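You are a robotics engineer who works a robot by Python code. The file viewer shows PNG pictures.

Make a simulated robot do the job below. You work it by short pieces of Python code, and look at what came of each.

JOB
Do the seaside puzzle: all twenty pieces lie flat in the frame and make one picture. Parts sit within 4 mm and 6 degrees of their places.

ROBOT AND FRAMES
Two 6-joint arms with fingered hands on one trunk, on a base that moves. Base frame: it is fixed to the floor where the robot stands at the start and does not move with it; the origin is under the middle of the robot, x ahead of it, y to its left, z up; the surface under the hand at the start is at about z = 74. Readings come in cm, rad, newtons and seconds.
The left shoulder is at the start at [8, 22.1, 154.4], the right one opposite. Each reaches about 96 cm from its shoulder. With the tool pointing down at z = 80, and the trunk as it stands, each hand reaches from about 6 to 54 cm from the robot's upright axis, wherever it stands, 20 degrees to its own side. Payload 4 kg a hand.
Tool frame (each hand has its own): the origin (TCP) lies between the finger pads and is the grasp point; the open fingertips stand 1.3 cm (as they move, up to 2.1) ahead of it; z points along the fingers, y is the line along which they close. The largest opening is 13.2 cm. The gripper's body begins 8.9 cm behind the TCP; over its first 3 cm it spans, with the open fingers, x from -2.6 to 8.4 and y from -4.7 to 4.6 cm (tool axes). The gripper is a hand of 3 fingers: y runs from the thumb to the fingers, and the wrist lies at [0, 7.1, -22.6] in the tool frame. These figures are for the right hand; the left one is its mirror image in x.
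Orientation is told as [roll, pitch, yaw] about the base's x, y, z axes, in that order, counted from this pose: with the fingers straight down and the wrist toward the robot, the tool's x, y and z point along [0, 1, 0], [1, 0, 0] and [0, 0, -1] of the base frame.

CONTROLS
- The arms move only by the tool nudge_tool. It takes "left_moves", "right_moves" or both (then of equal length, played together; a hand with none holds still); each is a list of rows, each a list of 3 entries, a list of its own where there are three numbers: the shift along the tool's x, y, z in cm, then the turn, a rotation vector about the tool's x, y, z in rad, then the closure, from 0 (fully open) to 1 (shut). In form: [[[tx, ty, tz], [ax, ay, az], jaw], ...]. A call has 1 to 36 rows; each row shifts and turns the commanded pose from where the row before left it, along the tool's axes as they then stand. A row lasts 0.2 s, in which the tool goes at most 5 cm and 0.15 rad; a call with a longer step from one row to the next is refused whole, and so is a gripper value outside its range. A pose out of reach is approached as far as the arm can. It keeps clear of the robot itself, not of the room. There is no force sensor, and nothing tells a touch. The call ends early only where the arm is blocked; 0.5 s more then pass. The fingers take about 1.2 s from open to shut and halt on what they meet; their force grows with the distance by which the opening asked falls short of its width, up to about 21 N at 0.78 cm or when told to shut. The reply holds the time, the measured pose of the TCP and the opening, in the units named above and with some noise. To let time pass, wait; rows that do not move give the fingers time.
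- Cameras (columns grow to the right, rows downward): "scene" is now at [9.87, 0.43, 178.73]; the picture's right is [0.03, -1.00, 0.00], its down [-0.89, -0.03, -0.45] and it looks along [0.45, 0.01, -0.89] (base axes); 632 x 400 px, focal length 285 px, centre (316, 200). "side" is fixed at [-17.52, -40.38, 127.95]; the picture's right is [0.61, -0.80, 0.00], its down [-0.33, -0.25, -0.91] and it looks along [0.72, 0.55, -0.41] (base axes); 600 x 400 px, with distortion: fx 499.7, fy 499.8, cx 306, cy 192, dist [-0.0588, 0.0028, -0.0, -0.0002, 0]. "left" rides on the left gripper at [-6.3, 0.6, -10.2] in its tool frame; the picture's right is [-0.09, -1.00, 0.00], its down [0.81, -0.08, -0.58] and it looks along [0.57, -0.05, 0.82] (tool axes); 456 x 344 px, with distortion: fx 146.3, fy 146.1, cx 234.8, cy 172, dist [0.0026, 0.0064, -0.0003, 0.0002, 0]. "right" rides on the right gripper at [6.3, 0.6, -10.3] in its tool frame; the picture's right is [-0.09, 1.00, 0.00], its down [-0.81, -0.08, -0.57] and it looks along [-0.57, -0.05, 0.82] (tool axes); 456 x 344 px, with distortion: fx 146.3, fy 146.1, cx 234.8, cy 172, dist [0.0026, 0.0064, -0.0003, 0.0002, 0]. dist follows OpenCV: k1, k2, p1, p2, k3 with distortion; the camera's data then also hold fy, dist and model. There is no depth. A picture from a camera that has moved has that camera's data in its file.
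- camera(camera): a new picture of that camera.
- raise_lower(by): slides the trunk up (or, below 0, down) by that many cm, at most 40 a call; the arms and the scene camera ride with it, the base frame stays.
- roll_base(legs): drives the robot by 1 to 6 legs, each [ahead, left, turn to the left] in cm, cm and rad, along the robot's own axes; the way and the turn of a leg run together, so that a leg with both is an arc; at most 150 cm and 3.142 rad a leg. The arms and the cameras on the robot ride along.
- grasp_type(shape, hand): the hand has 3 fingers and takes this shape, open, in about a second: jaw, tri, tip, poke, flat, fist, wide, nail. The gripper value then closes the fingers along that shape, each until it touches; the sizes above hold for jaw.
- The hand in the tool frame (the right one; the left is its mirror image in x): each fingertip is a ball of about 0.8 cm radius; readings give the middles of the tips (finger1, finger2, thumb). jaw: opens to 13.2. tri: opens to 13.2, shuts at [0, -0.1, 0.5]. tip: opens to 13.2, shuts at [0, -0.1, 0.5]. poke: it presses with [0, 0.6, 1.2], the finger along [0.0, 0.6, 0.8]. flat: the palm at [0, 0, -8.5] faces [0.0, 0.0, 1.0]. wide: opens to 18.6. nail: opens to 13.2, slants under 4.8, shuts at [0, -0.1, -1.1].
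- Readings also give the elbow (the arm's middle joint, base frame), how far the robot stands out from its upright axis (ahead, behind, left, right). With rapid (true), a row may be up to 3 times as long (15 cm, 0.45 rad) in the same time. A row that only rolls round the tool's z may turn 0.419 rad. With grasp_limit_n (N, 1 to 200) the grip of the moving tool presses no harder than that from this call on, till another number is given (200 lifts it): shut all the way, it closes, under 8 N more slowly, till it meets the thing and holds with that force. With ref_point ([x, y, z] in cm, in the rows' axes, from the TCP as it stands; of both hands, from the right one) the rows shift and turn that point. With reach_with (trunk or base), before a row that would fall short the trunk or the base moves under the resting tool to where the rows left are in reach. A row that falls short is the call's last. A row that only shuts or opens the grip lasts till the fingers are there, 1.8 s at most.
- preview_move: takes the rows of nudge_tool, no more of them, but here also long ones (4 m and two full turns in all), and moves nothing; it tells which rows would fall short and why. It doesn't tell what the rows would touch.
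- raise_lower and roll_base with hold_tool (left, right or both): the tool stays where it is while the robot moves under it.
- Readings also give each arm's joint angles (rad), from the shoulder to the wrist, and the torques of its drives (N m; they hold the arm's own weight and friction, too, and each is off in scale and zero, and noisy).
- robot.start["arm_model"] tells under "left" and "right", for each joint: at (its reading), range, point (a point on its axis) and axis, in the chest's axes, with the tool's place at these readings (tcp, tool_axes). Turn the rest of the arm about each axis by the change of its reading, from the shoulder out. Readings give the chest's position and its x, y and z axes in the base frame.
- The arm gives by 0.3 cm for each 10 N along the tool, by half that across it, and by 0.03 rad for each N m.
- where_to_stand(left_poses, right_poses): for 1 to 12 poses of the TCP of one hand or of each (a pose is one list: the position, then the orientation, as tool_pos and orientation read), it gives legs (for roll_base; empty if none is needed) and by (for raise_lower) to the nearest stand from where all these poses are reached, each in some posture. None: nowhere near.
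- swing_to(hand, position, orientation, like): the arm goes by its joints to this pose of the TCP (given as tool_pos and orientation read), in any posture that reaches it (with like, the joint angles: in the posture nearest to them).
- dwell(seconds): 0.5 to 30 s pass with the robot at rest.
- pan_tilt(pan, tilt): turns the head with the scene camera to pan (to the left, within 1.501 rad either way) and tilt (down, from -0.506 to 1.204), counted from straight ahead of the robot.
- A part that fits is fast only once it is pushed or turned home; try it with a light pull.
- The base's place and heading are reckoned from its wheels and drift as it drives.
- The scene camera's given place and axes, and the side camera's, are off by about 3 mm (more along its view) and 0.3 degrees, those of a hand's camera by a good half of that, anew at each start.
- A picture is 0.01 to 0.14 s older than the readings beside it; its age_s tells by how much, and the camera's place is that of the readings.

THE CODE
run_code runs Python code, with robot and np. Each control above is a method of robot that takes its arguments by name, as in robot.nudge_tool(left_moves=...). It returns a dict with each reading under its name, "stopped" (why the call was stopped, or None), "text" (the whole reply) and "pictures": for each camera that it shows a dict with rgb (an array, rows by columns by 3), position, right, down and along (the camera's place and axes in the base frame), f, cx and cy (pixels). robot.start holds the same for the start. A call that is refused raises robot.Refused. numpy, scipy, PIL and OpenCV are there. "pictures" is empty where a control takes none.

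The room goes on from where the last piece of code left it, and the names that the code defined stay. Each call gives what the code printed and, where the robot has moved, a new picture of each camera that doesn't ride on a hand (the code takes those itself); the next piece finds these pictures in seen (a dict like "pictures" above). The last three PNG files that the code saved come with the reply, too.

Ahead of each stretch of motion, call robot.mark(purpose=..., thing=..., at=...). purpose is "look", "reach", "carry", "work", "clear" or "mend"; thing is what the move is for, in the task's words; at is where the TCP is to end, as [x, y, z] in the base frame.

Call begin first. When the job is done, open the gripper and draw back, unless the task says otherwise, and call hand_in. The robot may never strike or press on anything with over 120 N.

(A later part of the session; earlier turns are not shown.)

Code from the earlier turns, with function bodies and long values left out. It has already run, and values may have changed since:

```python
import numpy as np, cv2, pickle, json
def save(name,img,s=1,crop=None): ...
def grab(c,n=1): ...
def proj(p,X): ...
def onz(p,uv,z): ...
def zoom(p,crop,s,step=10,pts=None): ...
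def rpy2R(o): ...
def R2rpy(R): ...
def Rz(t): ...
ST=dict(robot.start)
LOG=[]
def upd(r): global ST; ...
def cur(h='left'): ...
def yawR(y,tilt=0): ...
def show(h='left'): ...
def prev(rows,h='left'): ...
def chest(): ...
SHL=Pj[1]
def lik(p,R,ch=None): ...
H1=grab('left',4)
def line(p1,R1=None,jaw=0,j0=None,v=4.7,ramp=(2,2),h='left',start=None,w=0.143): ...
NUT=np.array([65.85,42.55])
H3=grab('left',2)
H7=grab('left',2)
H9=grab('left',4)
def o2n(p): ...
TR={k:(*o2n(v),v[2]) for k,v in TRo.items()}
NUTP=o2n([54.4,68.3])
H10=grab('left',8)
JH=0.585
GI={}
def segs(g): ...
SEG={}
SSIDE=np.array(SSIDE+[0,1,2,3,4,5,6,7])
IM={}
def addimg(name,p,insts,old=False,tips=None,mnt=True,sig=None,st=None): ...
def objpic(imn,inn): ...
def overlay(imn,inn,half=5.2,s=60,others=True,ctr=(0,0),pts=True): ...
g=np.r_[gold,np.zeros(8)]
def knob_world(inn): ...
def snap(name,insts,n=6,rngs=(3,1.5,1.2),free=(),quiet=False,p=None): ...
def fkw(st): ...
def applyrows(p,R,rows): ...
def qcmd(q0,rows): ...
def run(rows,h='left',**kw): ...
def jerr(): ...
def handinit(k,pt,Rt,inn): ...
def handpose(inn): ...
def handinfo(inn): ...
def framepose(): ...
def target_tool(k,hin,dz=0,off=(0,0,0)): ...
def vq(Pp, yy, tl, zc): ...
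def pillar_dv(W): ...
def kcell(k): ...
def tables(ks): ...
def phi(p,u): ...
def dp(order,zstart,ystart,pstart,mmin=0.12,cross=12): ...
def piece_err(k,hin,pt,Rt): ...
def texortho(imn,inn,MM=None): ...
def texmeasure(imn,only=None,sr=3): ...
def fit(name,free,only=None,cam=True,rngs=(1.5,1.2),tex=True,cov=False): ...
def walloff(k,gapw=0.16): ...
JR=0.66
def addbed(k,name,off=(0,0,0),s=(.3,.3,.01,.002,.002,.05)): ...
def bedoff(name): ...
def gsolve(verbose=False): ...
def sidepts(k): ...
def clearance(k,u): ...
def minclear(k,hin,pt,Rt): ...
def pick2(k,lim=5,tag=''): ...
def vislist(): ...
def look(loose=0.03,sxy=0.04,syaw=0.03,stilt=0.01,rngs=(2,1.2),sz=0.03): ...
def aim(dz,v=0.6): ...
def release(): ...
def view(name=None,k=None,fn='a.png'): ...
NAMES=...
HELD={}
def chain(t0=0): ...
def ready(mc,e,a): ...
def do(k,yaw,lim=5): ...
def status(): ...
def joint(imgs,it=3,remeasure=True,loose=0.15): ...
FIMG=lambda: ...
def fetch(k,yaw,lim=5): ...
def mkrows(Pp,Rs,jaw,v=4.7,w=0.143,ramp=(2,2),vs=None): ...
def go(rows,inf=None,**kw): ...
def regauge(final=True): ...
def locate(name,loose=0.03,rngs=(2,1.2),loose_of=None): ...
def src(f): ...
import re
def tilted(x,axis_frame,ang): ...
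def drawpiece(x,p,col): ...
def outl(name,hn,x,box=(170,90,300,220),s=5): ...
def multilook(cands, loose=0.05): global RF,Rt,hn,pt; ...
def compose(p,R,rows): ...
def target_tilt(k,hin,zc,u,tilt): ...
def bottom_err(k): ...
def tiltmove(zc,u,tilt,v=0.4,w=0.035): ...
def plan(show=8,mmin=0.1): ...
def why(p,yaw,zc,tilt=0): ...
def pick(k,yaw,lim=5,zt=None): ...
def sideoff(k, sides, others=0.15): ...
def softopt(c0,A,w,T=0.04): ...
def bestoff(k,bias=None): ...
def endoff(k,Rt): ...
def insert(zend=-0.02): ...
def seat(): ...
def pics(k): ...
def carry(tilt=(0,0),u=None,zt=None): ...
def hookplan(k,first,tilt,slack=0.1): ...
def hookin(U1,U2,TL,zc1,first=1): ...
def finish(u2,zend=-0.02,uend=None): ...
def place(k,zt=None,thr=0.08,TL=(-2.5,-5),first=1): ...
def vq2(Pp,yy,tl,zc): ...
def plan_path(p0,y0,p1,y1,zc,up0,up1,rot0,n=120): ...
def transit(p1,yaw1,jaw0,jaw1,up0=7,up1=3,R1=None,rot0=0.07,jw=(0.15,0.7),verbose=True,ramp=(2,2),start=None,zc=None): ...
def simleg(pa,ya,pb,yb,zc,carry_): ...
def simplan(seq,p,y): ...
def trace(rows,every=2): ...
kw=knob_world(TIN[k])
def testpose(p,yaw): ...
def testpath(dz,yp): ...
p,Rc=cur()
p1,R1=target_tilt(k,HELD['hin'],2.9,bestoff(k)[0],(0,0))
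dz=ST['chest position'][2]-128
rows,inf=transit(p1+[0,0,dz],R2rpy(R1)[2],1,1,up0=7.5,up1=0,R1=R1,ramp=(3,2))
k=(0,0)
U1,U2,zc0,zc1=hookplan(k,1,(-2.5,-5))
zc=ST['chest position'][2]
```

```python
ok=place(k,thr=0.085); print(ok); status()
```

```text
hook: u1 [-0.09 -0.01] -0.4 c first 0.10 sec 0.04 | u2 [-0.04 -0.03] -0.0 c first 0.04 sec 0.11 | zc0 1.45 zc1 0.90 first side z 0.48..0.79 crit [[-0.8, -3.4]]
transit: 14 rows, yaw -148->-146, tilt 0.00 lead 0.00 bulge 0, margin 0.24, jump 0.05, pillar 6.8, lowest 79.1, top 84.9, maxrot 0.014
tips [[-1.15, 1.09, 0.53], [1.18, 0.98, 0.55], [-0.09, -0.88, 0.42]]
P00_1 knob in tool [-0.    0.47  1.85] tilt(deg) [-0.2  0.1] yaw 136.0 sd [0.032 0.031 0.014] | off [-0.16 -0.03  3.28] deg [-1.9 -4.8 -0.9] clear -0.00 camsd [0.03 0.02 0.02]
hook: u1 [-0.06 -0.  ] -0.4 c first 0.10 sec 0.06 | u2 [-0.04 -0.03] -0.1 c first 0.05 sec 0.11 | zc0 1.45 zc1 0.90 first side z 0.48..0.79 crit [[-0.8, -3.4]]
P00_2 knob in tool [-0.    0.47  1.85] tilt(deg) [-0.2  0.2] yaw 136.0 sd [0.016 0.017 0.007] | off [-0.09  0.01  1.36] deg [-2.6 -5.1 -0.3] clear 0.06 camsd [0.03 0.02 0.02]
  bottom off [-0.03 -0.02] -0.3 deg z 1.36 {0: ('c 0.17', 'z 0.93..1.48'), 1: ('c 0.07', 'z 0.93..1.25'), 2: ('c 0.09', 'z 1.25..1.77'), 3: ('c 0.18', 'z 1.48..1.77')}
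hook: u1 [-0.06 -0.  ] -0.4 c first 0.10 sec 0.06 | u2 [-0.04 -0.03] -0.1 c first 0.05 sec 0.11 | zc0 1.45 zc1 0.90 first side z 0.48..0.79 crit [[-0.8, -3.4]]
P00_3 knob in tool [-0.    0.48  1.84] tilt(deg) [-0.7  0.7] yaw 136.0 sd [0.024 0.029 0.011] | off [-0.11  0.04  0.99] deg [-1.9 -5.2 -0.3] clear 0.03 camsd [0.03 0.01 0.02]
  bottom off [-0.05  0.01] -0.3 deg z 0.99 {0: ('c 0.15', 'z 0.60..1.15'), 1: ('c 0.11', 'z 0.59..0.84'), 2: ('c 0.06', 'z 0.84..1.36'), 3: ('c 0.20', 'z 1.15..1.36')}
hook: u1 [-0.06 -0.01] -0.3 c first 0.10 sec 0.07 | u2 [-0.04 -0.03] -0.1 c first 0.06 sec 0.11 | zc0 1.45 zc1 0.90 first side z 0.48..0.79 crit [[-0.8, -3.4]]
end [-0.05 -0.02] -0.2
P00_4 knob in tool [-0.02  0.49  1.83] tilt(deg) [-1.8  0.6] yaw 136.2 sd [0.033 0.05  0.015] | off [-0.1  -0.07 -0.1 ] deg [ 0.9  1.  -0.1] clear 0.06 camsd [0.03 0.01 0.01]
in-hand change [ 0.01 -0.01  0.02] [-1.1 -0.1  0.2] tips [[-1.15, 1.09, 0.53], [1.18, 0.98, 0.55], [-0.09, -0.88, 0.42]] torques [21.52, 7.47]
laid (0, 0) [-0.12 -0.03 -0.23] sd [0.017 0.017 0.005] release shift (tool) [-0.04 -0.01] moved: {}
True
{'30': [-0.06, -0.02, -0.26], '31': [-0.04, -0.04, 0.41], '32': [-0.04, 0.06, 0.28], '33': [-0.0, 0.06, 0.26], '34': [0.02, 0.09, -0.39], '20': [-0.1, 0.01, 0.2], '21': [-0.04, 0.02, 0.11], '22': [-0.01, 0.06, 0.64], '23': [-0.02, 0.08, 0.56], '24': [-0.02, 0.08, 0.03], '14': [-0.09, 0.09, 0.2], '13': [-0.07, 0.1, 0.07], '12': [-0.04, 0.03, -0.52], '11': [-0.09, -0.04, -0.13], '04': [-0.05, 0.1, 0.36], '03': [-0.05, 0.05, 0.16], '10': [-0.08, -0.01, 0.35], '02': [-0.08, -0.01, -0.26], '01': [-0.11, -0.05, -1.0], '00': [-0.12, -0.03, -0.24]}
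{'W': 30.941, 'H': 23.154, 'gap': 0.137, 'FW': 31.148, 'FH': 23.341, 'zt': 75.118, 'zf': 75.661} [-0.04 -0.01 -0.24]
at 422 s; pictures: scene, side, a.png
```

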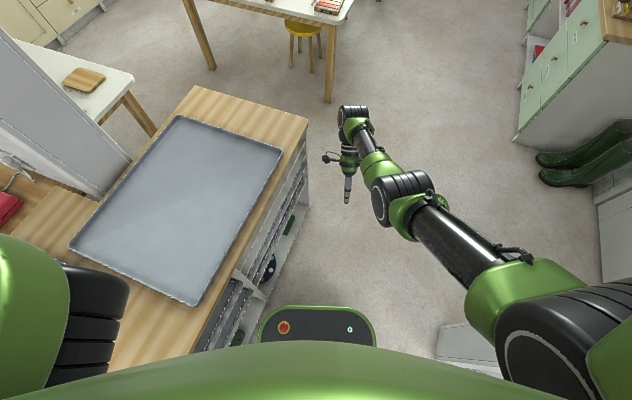

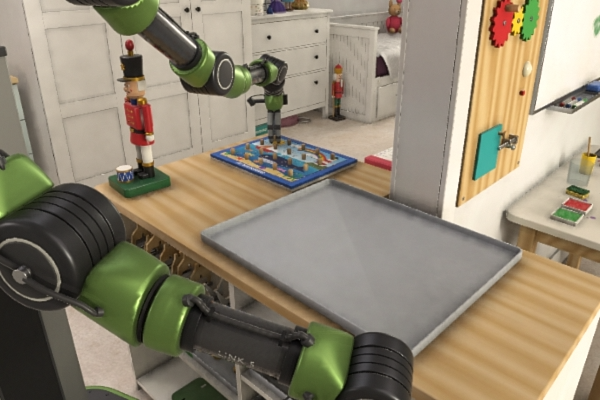

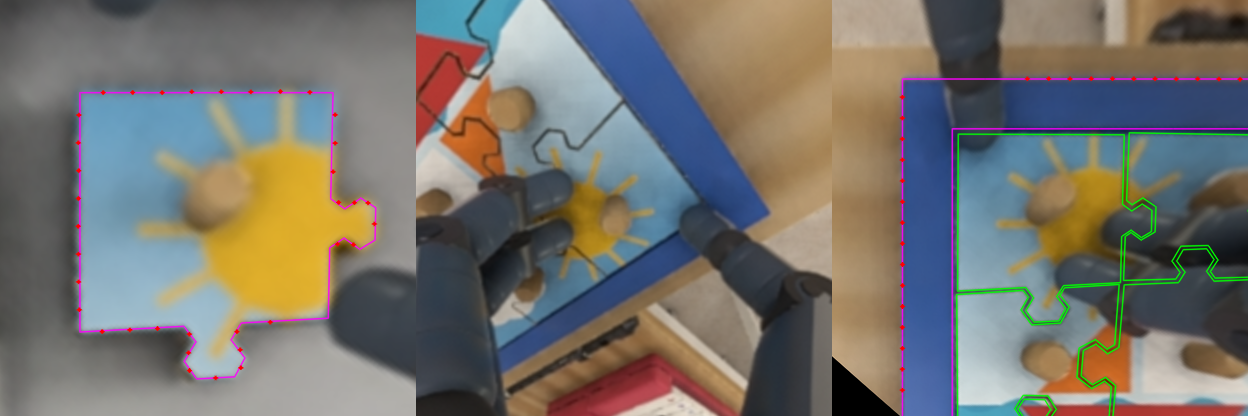

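```python
for i,l in enumerate(LOG[:40]):
    if 'left_tool_pos' in l: print(i,l['t'],l['left_tool_pos'],l['left_orientation'],l['left_opening'],l.get('left_shape'),l.get('robot x, y, heading'),l.get('chest position'),l['left_fingertips'] if l['left_opening']<5 else '')
    if l.get('t',0)>62: break
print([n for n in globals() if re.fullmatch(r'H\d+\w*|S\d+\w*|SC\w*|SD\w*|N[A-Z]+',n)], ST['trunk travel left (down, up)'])
```

```text
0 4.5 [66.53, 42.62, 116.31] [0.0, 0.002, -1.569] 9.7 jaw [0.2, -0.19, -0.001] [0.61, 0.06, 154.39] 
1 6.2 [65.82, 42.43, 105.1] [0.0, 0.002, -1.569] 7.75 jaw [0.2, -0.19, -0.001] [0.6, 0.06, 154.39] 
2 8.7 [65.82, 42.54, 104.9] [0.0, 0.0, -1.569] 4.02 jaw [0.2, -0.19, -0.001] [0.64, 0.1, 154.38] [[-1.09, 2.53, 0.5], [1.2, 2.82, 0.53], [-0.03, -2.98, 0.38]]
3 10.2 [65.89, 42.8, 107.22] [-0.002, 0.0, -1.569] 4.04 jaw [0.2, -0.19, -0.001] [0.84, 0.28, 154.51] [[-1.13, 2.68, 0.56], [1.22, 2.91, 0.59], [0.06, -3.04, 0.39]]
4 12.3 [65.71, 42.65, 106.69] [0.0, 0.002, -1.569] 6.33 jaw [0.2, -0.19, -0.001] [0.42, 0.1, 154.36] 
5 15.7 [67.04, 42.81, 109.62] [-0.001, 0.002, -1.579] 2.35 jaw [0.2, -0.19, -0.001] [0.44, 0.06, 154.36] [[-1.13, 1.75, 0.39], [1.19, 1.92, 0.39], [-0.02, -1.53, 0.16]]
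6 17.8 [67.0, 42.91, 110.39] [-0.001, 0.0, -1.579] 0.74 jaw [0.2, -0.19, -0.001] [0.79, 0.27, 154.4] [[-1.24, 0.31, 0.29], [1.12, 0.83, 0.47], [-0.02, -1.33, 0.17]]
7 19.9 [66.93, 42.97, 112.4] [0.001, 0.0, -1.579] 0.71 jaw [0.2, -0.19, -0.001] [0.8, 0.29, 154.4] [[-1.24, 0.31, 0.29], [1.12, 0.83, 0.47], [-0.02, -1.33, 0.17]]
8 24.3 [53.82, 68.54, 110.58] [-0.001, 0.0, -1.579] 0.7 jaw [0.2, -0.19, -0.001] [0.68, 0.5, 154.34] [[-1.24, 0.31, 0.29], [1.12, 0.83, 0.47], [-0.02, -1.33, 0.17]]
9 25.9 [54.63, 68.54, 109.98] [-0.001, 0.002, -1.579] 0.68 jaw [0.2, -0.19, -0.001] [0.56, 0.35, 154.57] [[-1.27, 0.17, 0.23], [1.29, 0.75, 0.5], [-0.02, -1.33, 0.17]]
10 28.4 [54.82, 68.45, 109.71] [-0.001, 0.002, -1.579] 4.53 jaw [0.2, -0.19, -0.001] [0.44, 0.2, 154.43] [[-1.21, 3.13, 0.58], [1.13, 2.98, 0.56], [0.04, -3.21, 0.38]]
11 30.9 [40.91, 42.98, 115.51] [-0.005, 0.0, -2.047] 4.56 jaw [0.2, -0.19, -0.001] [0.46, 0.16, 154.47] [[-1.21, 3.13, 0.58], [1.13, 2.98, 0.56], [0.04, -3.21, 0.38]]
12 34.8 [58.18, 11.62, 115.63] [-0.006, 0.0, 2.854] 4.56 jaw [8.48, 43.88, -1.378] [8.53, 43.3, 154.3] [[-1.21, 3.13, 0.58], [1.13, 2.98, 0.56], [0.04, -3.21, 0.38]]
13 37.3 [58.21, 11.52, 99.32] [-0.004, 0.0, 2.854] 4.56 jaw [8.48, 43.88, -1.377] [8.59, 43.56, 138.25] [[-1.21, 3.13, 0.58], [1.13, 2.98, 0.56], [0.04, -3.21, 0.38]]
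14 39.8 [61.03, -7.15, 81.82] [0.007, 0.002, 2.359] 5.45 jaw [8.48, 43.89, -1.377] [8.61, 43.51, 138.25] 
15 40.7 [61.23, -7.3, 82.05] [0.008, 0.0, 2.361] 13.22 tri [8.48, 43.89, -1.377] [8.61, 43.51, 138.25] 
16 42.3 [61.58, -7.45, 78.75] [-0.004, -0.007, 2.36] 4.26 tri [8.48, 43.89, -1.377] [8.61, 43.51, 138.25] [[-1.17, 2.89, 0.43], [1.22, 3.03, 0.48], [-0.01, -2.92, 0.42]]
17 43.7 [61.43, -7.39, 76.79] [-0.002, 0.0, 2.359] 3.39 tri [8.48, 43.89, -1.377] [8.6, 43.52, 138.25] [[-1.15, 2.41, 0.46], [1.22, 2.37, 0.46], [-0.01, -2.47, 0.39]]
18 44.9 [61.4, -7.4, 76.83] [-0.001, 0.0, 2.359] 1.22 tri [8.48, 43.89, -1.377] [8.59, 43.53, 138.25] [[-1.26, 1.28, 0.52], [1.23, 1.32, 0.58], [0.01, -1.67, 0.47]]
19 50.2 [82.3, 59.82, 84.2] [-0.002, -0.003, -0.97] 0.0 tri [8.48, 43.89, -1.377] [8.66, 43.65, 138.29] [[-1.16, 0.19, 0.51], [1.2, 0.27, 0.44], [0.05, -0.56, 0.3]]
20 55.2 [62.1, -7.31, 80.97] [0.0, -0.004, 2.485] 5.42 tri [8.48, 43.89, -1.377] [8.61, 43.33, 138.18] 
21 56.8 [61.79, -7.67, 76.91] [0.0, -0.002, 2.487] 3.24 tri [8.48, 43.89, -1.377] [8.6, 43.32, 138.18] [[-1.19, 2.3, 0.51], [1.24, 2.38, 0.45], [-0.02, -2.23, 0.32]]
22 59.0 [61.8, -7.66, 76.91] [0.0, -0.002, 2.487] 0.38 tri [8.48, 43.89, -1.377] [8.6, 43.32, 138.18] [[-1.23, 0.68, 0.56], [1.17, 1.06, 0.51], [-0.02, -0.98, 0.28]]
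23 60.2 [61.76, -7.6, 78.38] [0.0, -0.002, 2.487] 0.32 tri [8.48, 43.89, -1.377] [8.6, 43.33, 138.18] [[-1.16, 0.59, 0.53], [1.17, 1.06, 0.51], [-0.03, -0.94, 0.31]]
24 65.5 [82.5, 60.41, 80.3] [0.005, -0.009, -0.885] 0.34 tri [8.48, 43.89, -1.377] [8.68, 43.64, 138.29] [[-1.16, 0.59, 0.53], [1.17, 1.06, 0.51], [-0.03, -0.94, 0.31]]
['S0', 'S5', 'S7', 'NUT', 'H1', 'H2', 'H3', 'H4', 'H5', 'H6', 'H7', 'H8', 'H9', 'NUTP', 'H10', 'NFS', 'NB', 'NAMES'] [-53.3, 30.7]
at 422 s; pictures: none, as the robot has not moved
```

```python
def getp(h):
    return h if isinstance(h,dict) and 'rgb' in h else None
for n in ['H1','H2','H3','H4','H5','H6','H7','H8','H9','H10','S0','S5','S7']:
    h=globals()[n]; print(n,type(h).__name__,(list(h.keys())[:3],np.round(h['position'],1) if 'position' in h else '') if isinstance(h,dict) else '')
print(NUT,NUTP)
ims=[globals()[n]['rgb'] for n in ['H1','H4','H5','H6','H7','H8'] ]
save('a.png',np.vstack([np.hstack(ims[:3]),np.hstack(ims[3:])]))
save('b.png',np.hstack([H9['rgb'],H10['rgb']]))
st=robot.start['pictures']; save('c.png',np.hstack([st['scene']['rgb'],st['side']['rgb']]))
```

```text
H1 dict (['position', 'right', 'down'], array([ 60.2,  42. , 126.4]))
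H2 dict (['position', 'right', 'down'], array([ 59.5,  42. , 115.4]))
H3 dict (['position', 'right', 'down'], array([ 60.8,  42.3, 119.9]))
H4 dict (['position', 'right', 'down'], array([ 60.8,  42.4, 120.6]))
H5 dict (['position', 'right', 'down'], array([ 60.7,  42.4, 122.8]))
H6 dict (['position', 'right', 'down'], array([ 47.4,  67.9, 120.9]))
H7 dict (['position', 'right', 'down'], array([ 48.3,  67.9, 119.8]))
H8 dict (['position', 'right', 'down'], array([ 35.2,  45.2, 125.9]))
H9 dict (['position', 'right', 'down'], array([ 59.4,  17.8, 125.8]))
H10 dict (['position', 'right', 'down'], array([ 59.4,  17.8, 109.6]))
S0 dict (['scene', 'side', 'left'], '')
S5 float64 
S7 float64 
[65.85 42.55] [55.71754154 66.70302445]
at 422 s; pictures: a.png, b.png, c.png
```

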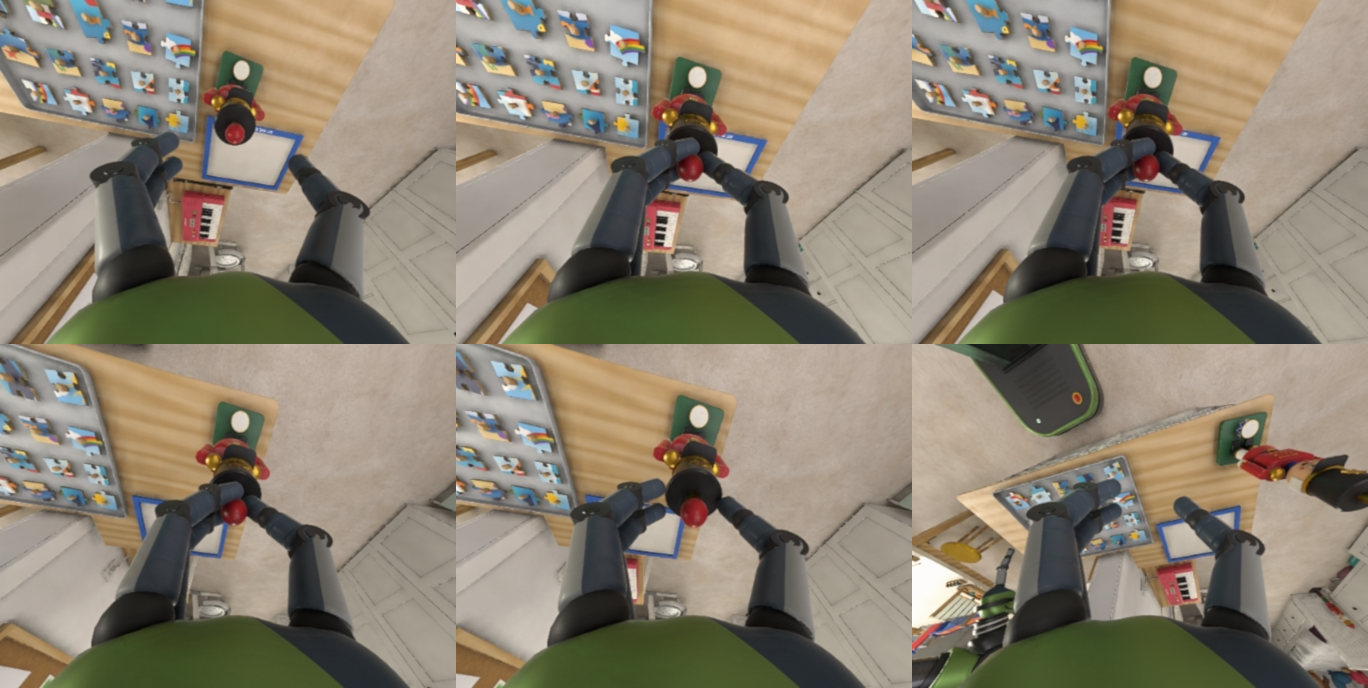

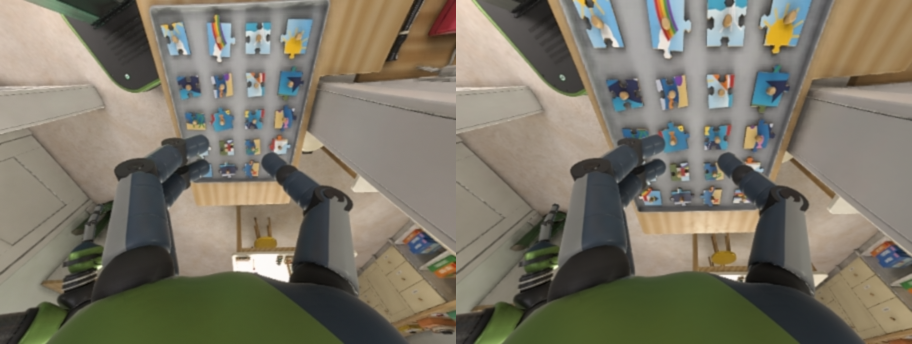

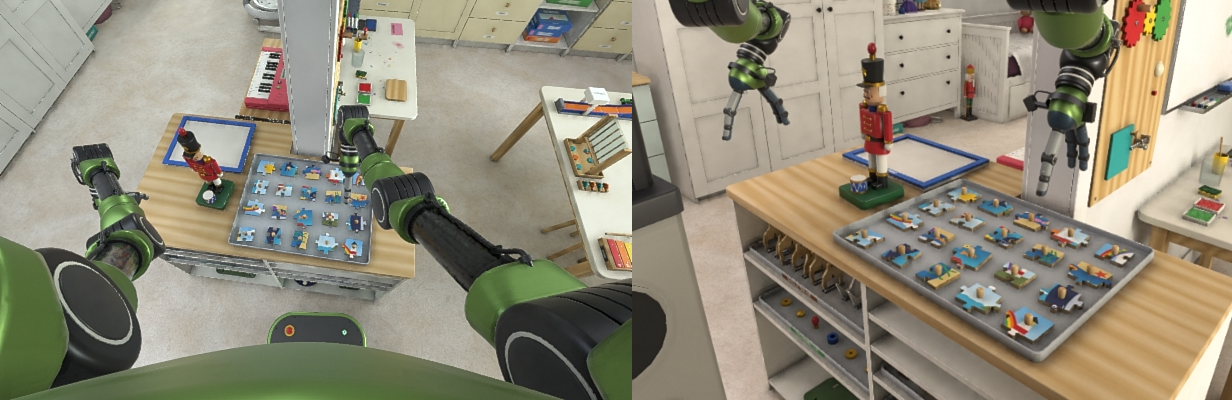

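```python
bx,by,bh=ST['robot x, y, heading']; cp0,cR0=chest()
def standat(f,tw=(21.76,-42.73,1.326)):
    th=tw[2]*f; d=np.array(tw[:2])*f; kf=1 if abs(th)<1e-9 else np.sin(th/2)/(th/2); dd=Rz(bh+th/2)[:2,:2]@d*kf
    return np.array([bx,by])+dd,bh+th
def chat(f,z):
    xy,h=standat(f); return np.array([xy[0],xy[1],z]),Rz(h)
def marg(p,R,ch):
    s=lik(p,R,ch)
    if s is None: return -1,None,None
    q,E,W=s; dd=np.linalg.norm(W-(ch[0]+ch[1]@SHL))
    return min(1.8675-abs(q[0]),q[1]+1.15,(71.5-dd)/10,2.565-q[3],2.007-abs(q[5]),2.86-abs(q[4]),3.0-abs(q[6]),abs(q[5])-0.25),q,E
A_=o2n([54.8,68.45]); B_=o2n([66.2,42.6]); print(A_,B_,standat(1))
for z in (154.4,158.5):
  for f in (0.3,0.4,0.5,0.6,0.7,0.8,1.0):
    out=[]
    for yw in (-93,-110,-130):
        out.append(' '.join('%5.2f'%marg([*P_,zz],yawR(np.radians(yw)),chat(f,z))[0] for P_ in (A_,B_) for zz in (109.8,116)))
    print(z,f,standat(f)[0].round(0),'%.0f'%np.degrees(standat(f)[1]),' | '.join(out))
```

```text
[56.12439146 66.83330546] [66.24801487 40.45727944] (array([-2.23031964,  0.68271256]), -0.050999999999999934)
154.4 0.3 [-1. 33.] -56  0.34  0.20  0.01 -0.10 |  0.31  0.30  0.17  0.04 |  0.05  0.03  0.35  0.20
154.4 0.4 [-3. 29.] -49  0.37  0.22  0.06 -0.06 |  0.41  0.33  0.22  0.09 |  0.07  0.04  0.39  0.24
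154.4 0.5 [-4. 24.] -41  0.40  0.26  0.11 -0.01 |  0.42  0.35  0.26  0.14 |  0.08  0.05  0.43  0.29
154.4 0.6 [-5. 19.] -33  0.44  0.30  0.16  0.05 |  0.43  0.36  0.32  0.19 |  0.08  0.05  0.48  0.34
154.4 0.7 [-5. 15.] -26  0.49  0.36  0.22  0.10 |  0.43  0.37  0.37  0.25 |  0.07  0.05  0.53  0.39
154.4 0.8 [-5. 10.] -18  0.54  0.42  0.28  0.16 |  0.43  0.37  0.42  0.30 |  0.06  0.04  0.54  0.44
154.4 1.0 [-2.  1.] -3  0.56  0.56  0.40  0.28 |  0.42  0.37  0.54  0.41 |  0.02  0.01  0.48  0.42
158.5 0.3 [-1. 33.] -56  0.34  0.30  0.09 -0.03 |  0.31  0.31  0.26  0.13 |  0.07  0.04  0.45  0.30
158.5 0.4 [-3. 29.] -49  0.46  0.32  0.14  0.02 |  0.45  0.38  0.30  0.17 |  0.09  0.06  0.49  0.34
158.5 0.5 [-4. 24.] -41  0.49  0.35  0.19  0.07 |  0.46  0.40  0.35  0.22 |  0.10  0.07  0.53  0.38
158.5 0.6 [-5. 19.] -33  0.53  0.39  0.24  0.12 |  0.47  0.40  0.40  0.27 |  0.10  0.07  0.57  0.43
158.5 0.7 [-5. 15.] -26  0.58  0.44  0.30  0.18 |  0.47  0.41  0.46  0.33 |  0.09  0.07  0.62  0.48
158.5 0.8 [-5. 10.] -18  0.64  0.50  0.36  0.24 |  0.47  0.41  0.51  0.38 |  0.08  0.05  0.59  0.52
158.5 1.0 [-2.  1.] -3  0.41  0.63  0.48  0.35 |  0.47  0.40  0.63  0.49 |  0.04  0.02  0.52  0.46
at 422 s; pictures: none, as the robot has not moved
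```

```python
F_=0.4; xy1,h1=standat(F_); GY=np.radians(-103)
Ah=np.array([NUTP[0],NUTP[1]])-yawR(GY)[:2,:2]@np.array([0,0.35])
rel=Rz(-h1)[:2,:2]@(Ah-xy1); Pw=np.array([bx,by])+Rz(bh)[:2,:2]@rel; yw=GY-(h1-bh); print(Pw,np.degrees(yw),xy1,np.degrees(h1))
zc=ST['chest position'][2]; zt_=116.6-(158.2-zc); print(zt_,why([*Pw,zt_],np.degrees(yw),zc))
for P_,nm_ in ((Ah,'A'),(B_,'B')):
    print(nm_,[(round(marg([*P_,zz],yawR(GY),chat(F_,158.2))[0],2),marg([*P_,zz],yawR(GY),chat(F_,158.2))[2].round(0)) for zz in (109.8,112.6,117)])
rows,inf=transit([*Pw,zt_],yw,JR,0.45,up0=7,up1=0,jw=(0.35,0.9)); print(inf)
robot.mark(purpose='clear',thing='the finished puzzle',at=[round(float(Pw[0]),1),round(float(Pw[1]),1),round(float(zt_),1)])
go(rows,inf); show()
addimg('FIN1',grab('left',10),vislist(),tips=ST['left_fingertips'],st=dict(ST)); c=locate('FIN1',0.03,(3,1.5,1.2)); status()
save('a.png',cv2.resize(IM['FIN1']['p']['rgb'],None,fx=2.5,fy=2.5,interpolation=cv2.INTER_CUBIC)); save('b.png',overlay('FIN1','F',half=19,s=28,ctr=np.zeros(2)))
```

```text
[78.47140668 47.30177527] -133.3896814537389 [-2.85270463 28.69389781] -48.50660693577549
86.51000000000002 {'q': [1.42, 0.22, 0.0, 1.97, -0.46, -1.64, -2.54], 'dd': np.float64(46.1), 'Ez': np.float64(92.4), 'm': np.float64(0.37)}
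A [(np.float64(0.46), array([ 27.,  43., 122.])), (np.float64(0.46), array([ 27.,  43., 122.])), (np.float64(0.36), array([ 29.,  44., 123.]))]
B [(np.float64(0.23), array([ 32.,  36., 123.])), (np.float64(0.17), array([ 32.,  36., 123.])), (np.float64(0.08), array([ 34.,  36., 124.]))]
transit: 9 rows, yaw -145->-133, tilt 0.00 lead 0.00 bulge 0, margin 0.14, jump 0.05, pillar 26.2, lowest 81.5, top 86.5, maxrot 0.038
{'m': np.float64(0.14349651980583217), 'jump': np.float64(0.05156069541199404), 'pil': np.float64(26.16753194227592), 'zmin': np.float64(81.46019840692675), 'ok': np.True_}
t 424.5 left [78.48, 47.41, 86.53] [0.006, -0.003, -2.325] open 7.23 q [1.438, 0.218, 0.0, 1.974, -0.452, -1.635, -2.539] chest [8.64, 43.62, 128.14]
{'30': [-0.05, -0.02, -0.27], '31': [-0.02, -0.04, 0.42], '32': [-0.03, 0.04, 0.33], '33': [-0.01, 0.06, 0.27], '34': [0.02, 0.09, -0.39], '20': [-0.1, 0.02, 0.22], '21': [-0.04, 0.02, 0.03], '22': [-0.02, 0.07, 0.65], '23': [-0.02, 0.08, 0.56], '24': [-0.02, 0.08, 0.03], '14': [-0.09, 0.09, 0.2], '13': [-0.07, 0.1, 0.07], '12': [-0.04, 0.03, -0.52], '11': [-0.09, -0.04, -0.13], '04': [-0.05, 0.1, 0.36], '03': [-0.05, 0.05, 0.16], '10': [-0.08, -0.01, 0.35], '02': [-0.08, -0.01, -0.26], '01': [-0.11, -0.05, -1.0], '00': [-0.12, -0.03, -0.24]}
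{'W': 30.941, 'H': 23.154, 'gap': 0.137, 'FW': 31.148, 'FH': 23.341, 'zt': 75.118, 'zf': 75.661} [-0.04 -0.01 -0.24]
at 424 s; pictures: scene, side, a.png, b.png
```

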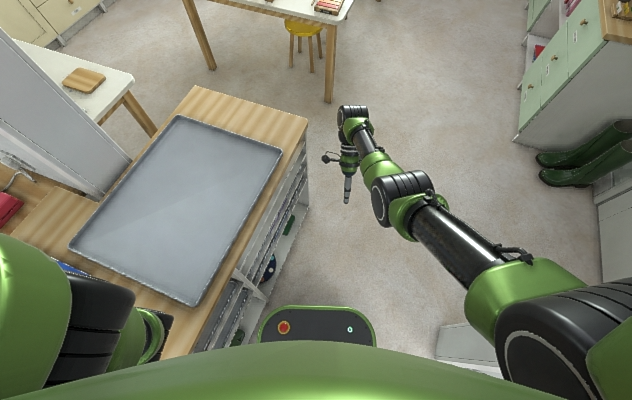

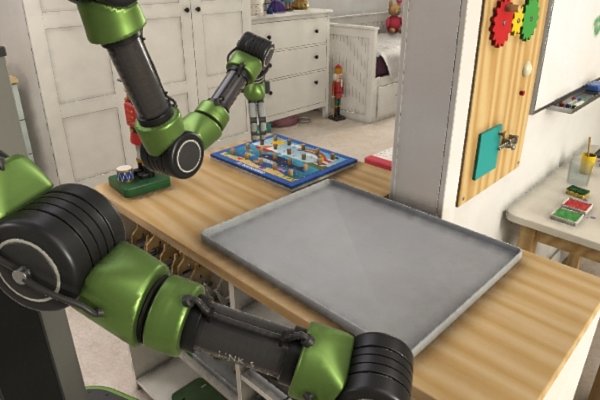

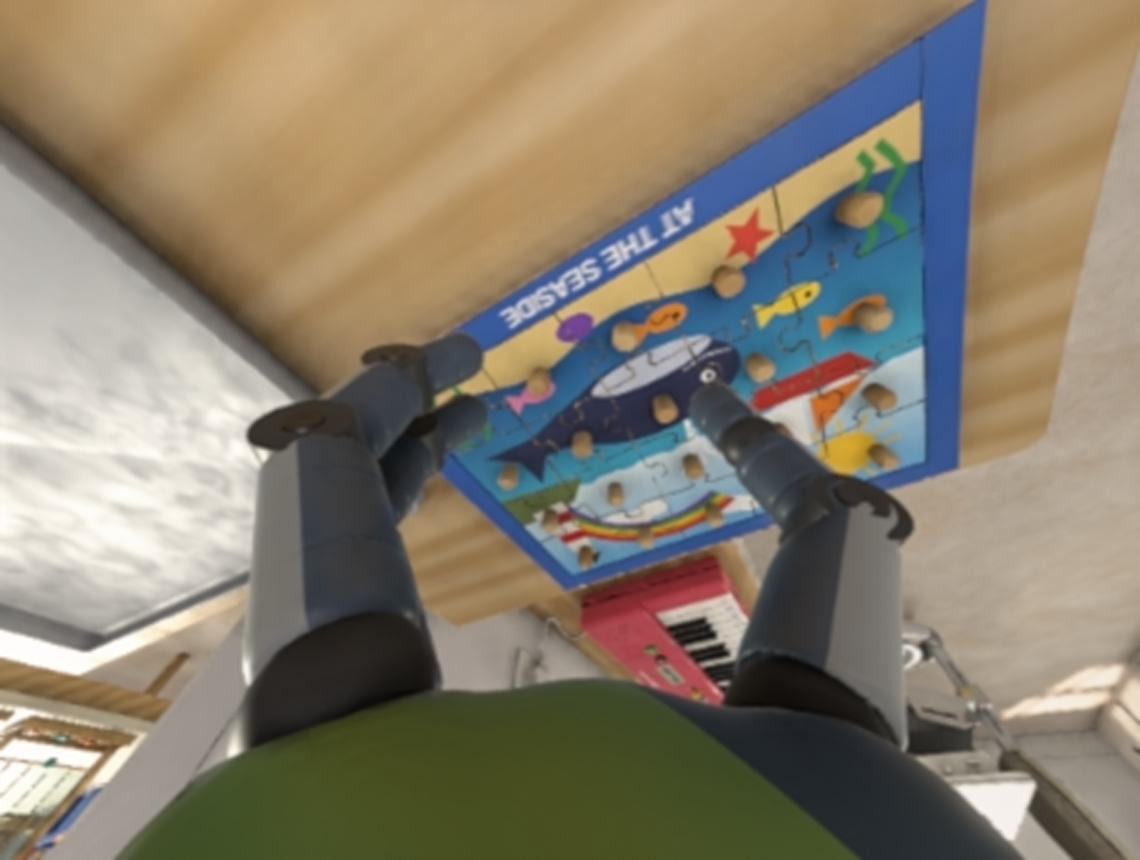

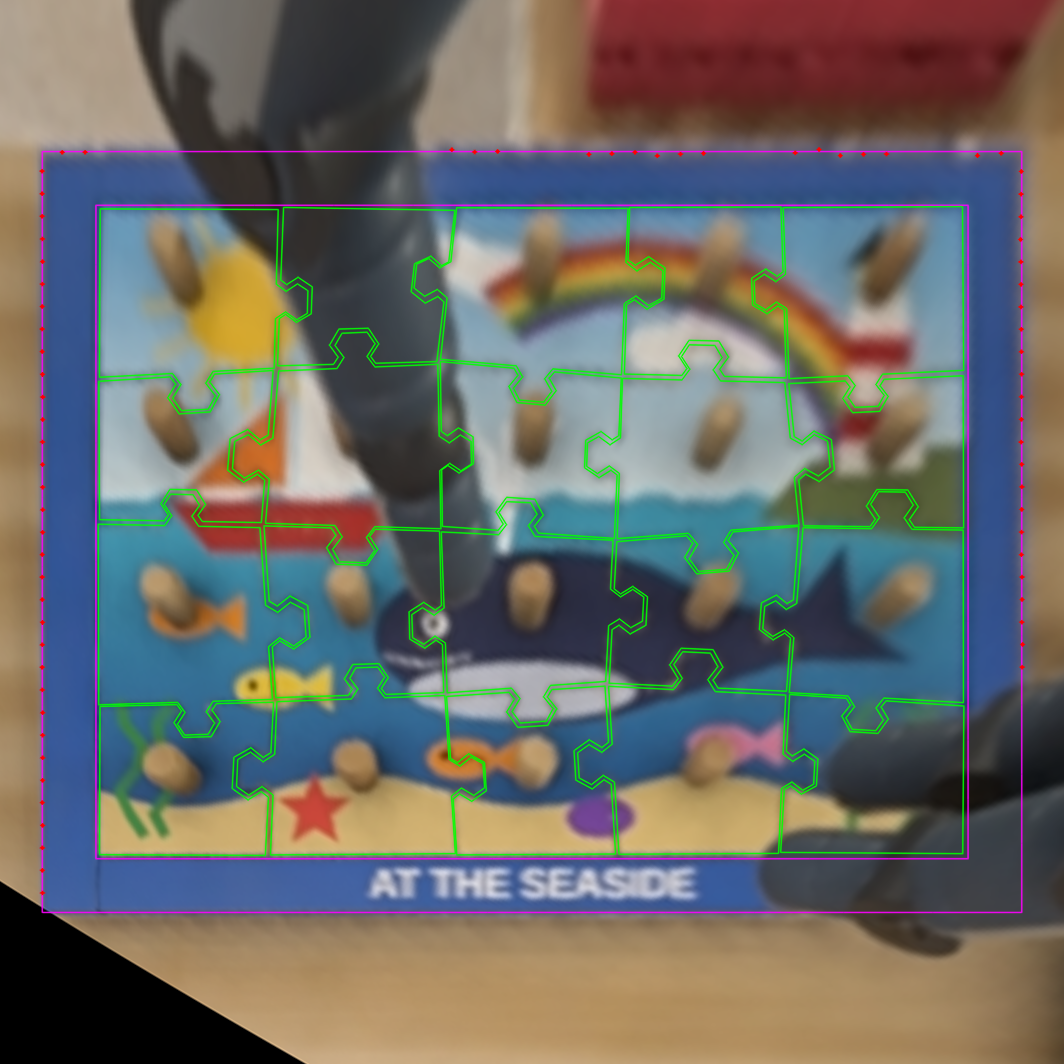

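```python
def rect(imn,half=(14,18),s=34):
    q=objpic(imn,'F'); z=g[GI['zp']]; yy,xx=np.meshgrid(np.linspace(half[1],-half[1],int(2*half[1]*s)),np.linspace(half[0],-half[0],int(2*half[0]*s)))
    uv=proj(q,np.c_[xx.ravel(),yy.ravel(),np.full(xx.size,z)]).reshape(*xx.shape,2).astype(np.float32)
    return np.clip(cv2.remap(IM[imn]['f32'],uv[...,0],uv[...,1],cv2.INTER_CUBIC),0,255).astype(np.uint8)
save('a.png',rect('FIN1'))
sd=grab('side',12); save('b.png',zoom(sd,(200,120,370,200),7,0))
```

```text
at 424 s; pictures: a.png, b.png
```

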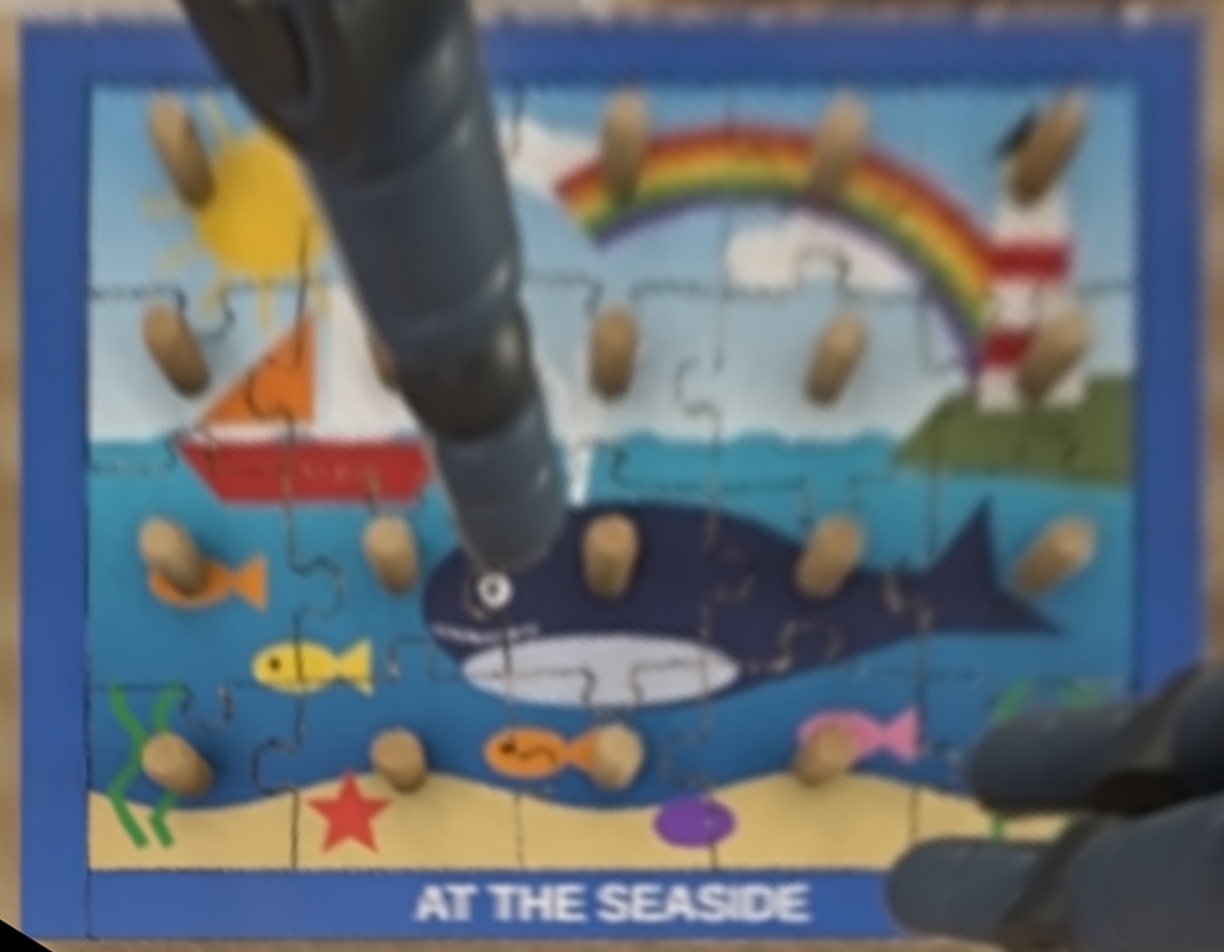

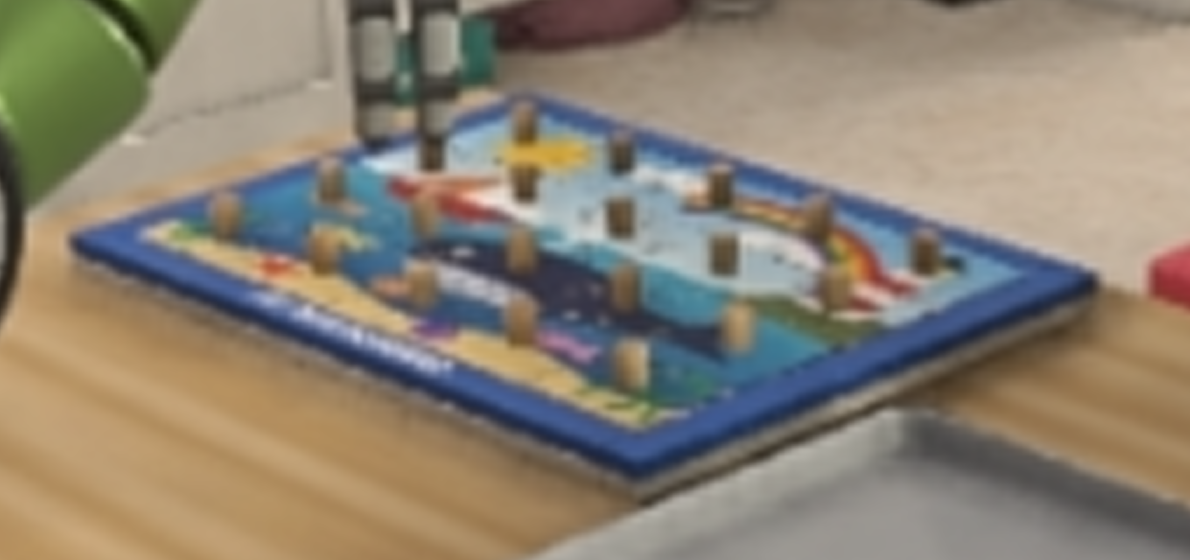

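```python
robot.mark(purpose='reach',thing='nutcracker that I set aside, to put it back',at=[round(float(Ah[0]),1),round(float(Ah[1]),1),109.9])
r=upd(robot.raise_lower(by=30.0)); show(); assert ST['left_tool_pos'][2]>115.8 and ST['left_elbow'][2]>121
FIN2=grab('left',8)
r=upd(robot.roll_base(legs=[[21.76*F_,-42.73*F_,1.326*F_]])); show(); print(ST['robot x, y, heading'],r.get('cut short'),r['stopped'],ST['right_tool_pos'])
N1=grab('left',8); save('a.png',cv2.resize(N1['rgb'],None,fx=2.5,fy=2.5,interpolation=cv2.INTER_CUBIC))
```

```text
t 428.4 left [78.54, 47.17, 116.35] [0.005, -0.005, -2.326] open 7.24 q [1.438, 0.22, 0.0, 1.97, -0.452, -1.637, -2.539] chest [8.7, 43.55, 158.07]
t 431.2 left [54.81, 68.01, 116.32] [0.006, -0.004, -1.778] open 7.24 q [1.44, 0.22, 0.0, 1.972, -0.45, -1.637, -2.543] chest [-2.69, 28.31, 158.0]
[-3.16, 28.49, -0.831] None None [30.57, -21.34, 98.02]
at 431 s; pictures: scene, side, a.png
```

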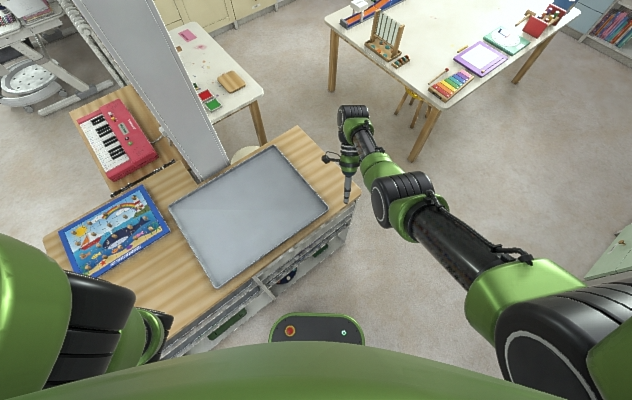

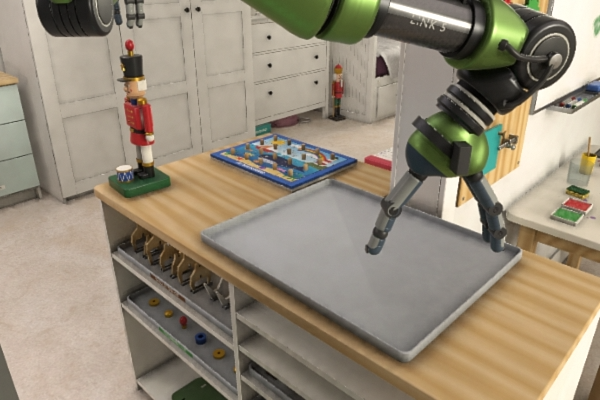

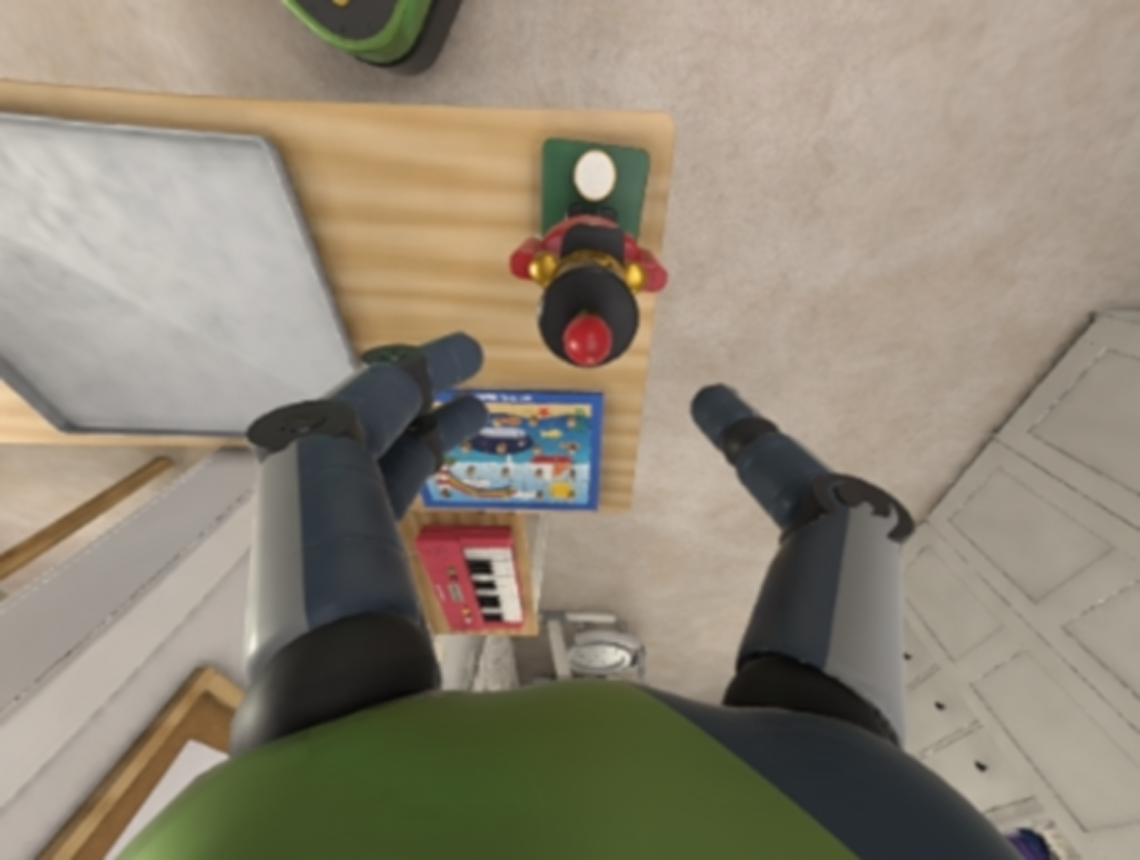

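```python
def blob(p,c,r=17):
    im=p['rgb'].astype(float); x0,y0=int(c[0])-r,int(c[1])-r; w=im[y0:y0+2*r+1,x0:x0+2*r+1]
    m=((w[...,0]>1.6*w[...,1]+8)&(w[...,0]>60)).astype(np.uint8); n,lab,stt,ce=cv2.connectedComponentsWithStats(m); i=lab[r,r] or np.argmin(np.linalg.norm(ce[1:]-r,axis=1))+1
    cs,_=cv2.findContours((lab==i).astype(np.uint8),cv2.RETR_EXTERNAL,cv2.CHAIN_APPROX_NONE); M=cv2.moments(cs[0]); return np.array([x0+M['m10']/M['m00'],y0+M['m01']/M['m00']]),np.sqrt(M['m00']/np.pi)+0.5
for nm_,p_,c_,li in (('H1',H1,(234,133),0),('H3',H3,(236,165),5),('H7',H7,(238,168),10),('N1',N1,(235,136),None)):
    uv,rr=blob(p_,c_); X=np.array(onz(p_,uv,110.7)).ravel(); l=ST if li is None else LOG[li]; Rt=rpy2R(l['left_orientation']); d=np.linalg.norm(X-p_['position'])
    print(nm_,uv.round(1),'r px %.1f -> %.2f cm'%(rr,rr*d/146.3),X.round(2),'in tool',(Rt.T@(X-l['left_tool_pos'])).round(2))
POM=X
# frame corners now, against the work-stand model
RF,tF=framepose(); P_,Q_=segs(g); cor=[tF+RF@np.r_[P_[si],0] for si in SEG['F'] if SSIDE[si]>=4]
print([c_.round(1) for c_ in cor]); uvs=proj(N1,cor); print(uvs.round(1))
z=zoom(N1,(160,145,260,215),9,0).copy()
for u_ in uvs: cv2.circle(z,tuple(np.round((u_-[160,145]+0.5)*9).astype(int)),4,(255,0,0),-1)
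save('a.png',z)
```

```text
H1 [234.5 133.3] r px 10.4 -> 1.19 cm [ 65.96  42.5  110.7 ] in tool [-0.57  0.13  5.61]
H3 [234.7 168.9] r px 13.6 -> 1.03 cm [ 66.98  42.85 110.7 ] in tool [-0.06 -0.05 -1.08]
H7 [238.  167.8] r px 14.2 -> 1.06 cm [ 54.36  68.73 110.7 ] in tool [-0.47 -0.27 -0.99]
N1 [234.3 135.6] r px 10.3 -> 1.21 cm [ 54.81  68.06 110.7 ] in tool [-0.04 -0.07  5.62]
[array([105.6,  61.9,  75.8]), array([78.7, 66.2, 75.8]), array([73.3, 31.6, 75.8]), array([100.1,  27.4,  75.8])]
[[234.4 206. ]
 [237.2 160.2]
 [149.4 156.7]
 [165.2 203.7]]
at 431 s; pictures: a.png
```

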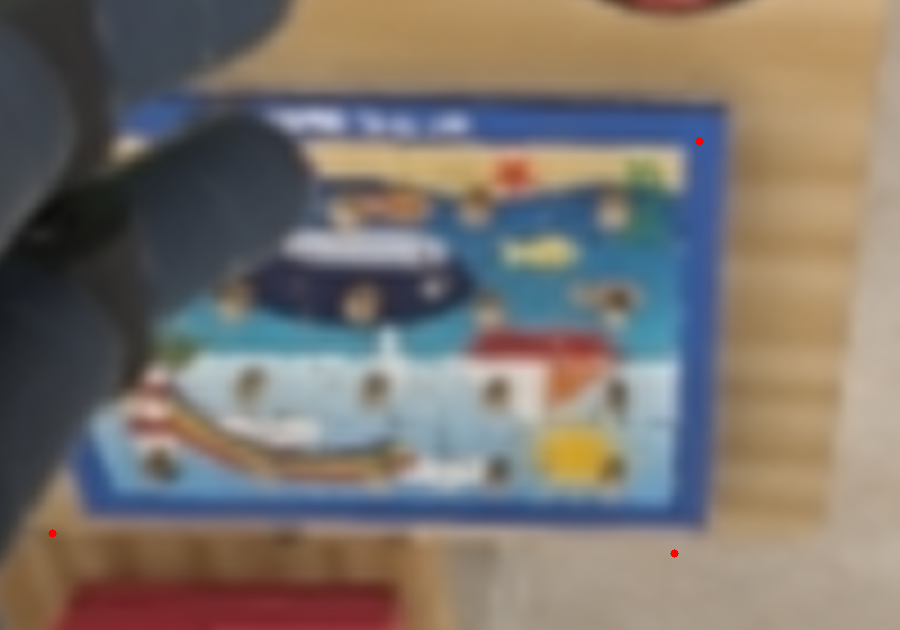

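```python
now=np.array([np.array(onz(N1,np.array(u_),75.8)).ravel()[:2] for u_ in ((240.4,156.5),(237.9,202.5),(169.3,201.6))]+[POM[:2]])
was=np.array([cor[1][:2],cor[0][:2],cor[3][:2],o2n([54.36,68.73])]); print(now.round(1),was.round(1))
def rigid(a,b):
    ca,cb=a.mean(0),b.mean(0); H=(a-ca).T@(b-cb); th=np.arctan2(H[0,1]-H[1,0],H[0,0]+H[1,1]); R=Rz(th)[:2,:2]; return (lambda p:R@(np.array(p)[:2]-ca)+cb),th
T2,th2=rigid(was,now); print(np.degrees(th2),[(T2(w_)-n_).round(2) for w_,n_ in zip(was,now)])
HOME=T2(o2n([65.96,42.5])); print('home',HOME,'via pompom',POM[:2]+Rz(th2+np.radians(-2.8))[:2,:2]@(np.array([65.96,42.5])-[54.36,68.73]))
p,Rc=cur(); RG=yawR(R2rpy(Rc)[2]); pg=np.r_[POM[:2]-RG[:2,:2]@[0,0.1],110.15]
robot.mark(purpose='reach',thing='nutcracker that I set aside, to put it back',at=pg.round(1).tolist())
rows=line(pg,RG,0.62,0.45,v=1.6,ramp=(1,3)); go(rows); show(); print(ST['left_fingertips'])
N2=grab('left',8); uv,rr=blob(N2,(236,166)); X=np.array(onz(N2,uv,110.7)).ravel(); p,Rc=cur(); print(uv,rr,X.round(2),(Rc.T@(X-p)).round(2))
save('a.png',np.hstack([zoom(H7,(180,40,300,210),5,0),zoom(N2,(180,40,300,210),5,0)]))
sd=grab('side',8); save('b.png',zoom(sd,(95,5,175,105),8,0))
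```

```text
[[ 77.2  67.6]
 [103.2  64. ]
 [ 98.8  30. ]
 [ 54.8  68.1]] [[ 78.7  66.2]
 [105.6  61.9]
 [100.1  27.4]
 [ 55.7  67.1]]
1.1254643159203181 [array([-0.18,  0.19]), array([0.74, 0.13]), array([ 0.31, -0.57]), array([-0.87,  0.25])]
home [64.77702644 41.75444601] via pompom [65.64295902 41.50352955]
t 433.0 left [54.81, 68.03, 110.15] [-0.005, -0.001, -1.778] open 5.04 q [1.436, 0.155, 0.0, 1.861, -0.463, -1.484, -2.468] chest [-2.76, 28.37, 158.08]
[[-1.16, 3.37, 0.53], [1.24, 3.43, 0.56], [-0.05, -3.52, 0.38]]
[233.24368231 163.65944645] 13.779445656570912 [ 54.56  68.04 110.7 ] [-0.25  0.05 -0.55]
at 433 s; pictures: scene, side, a.png, b.png
```

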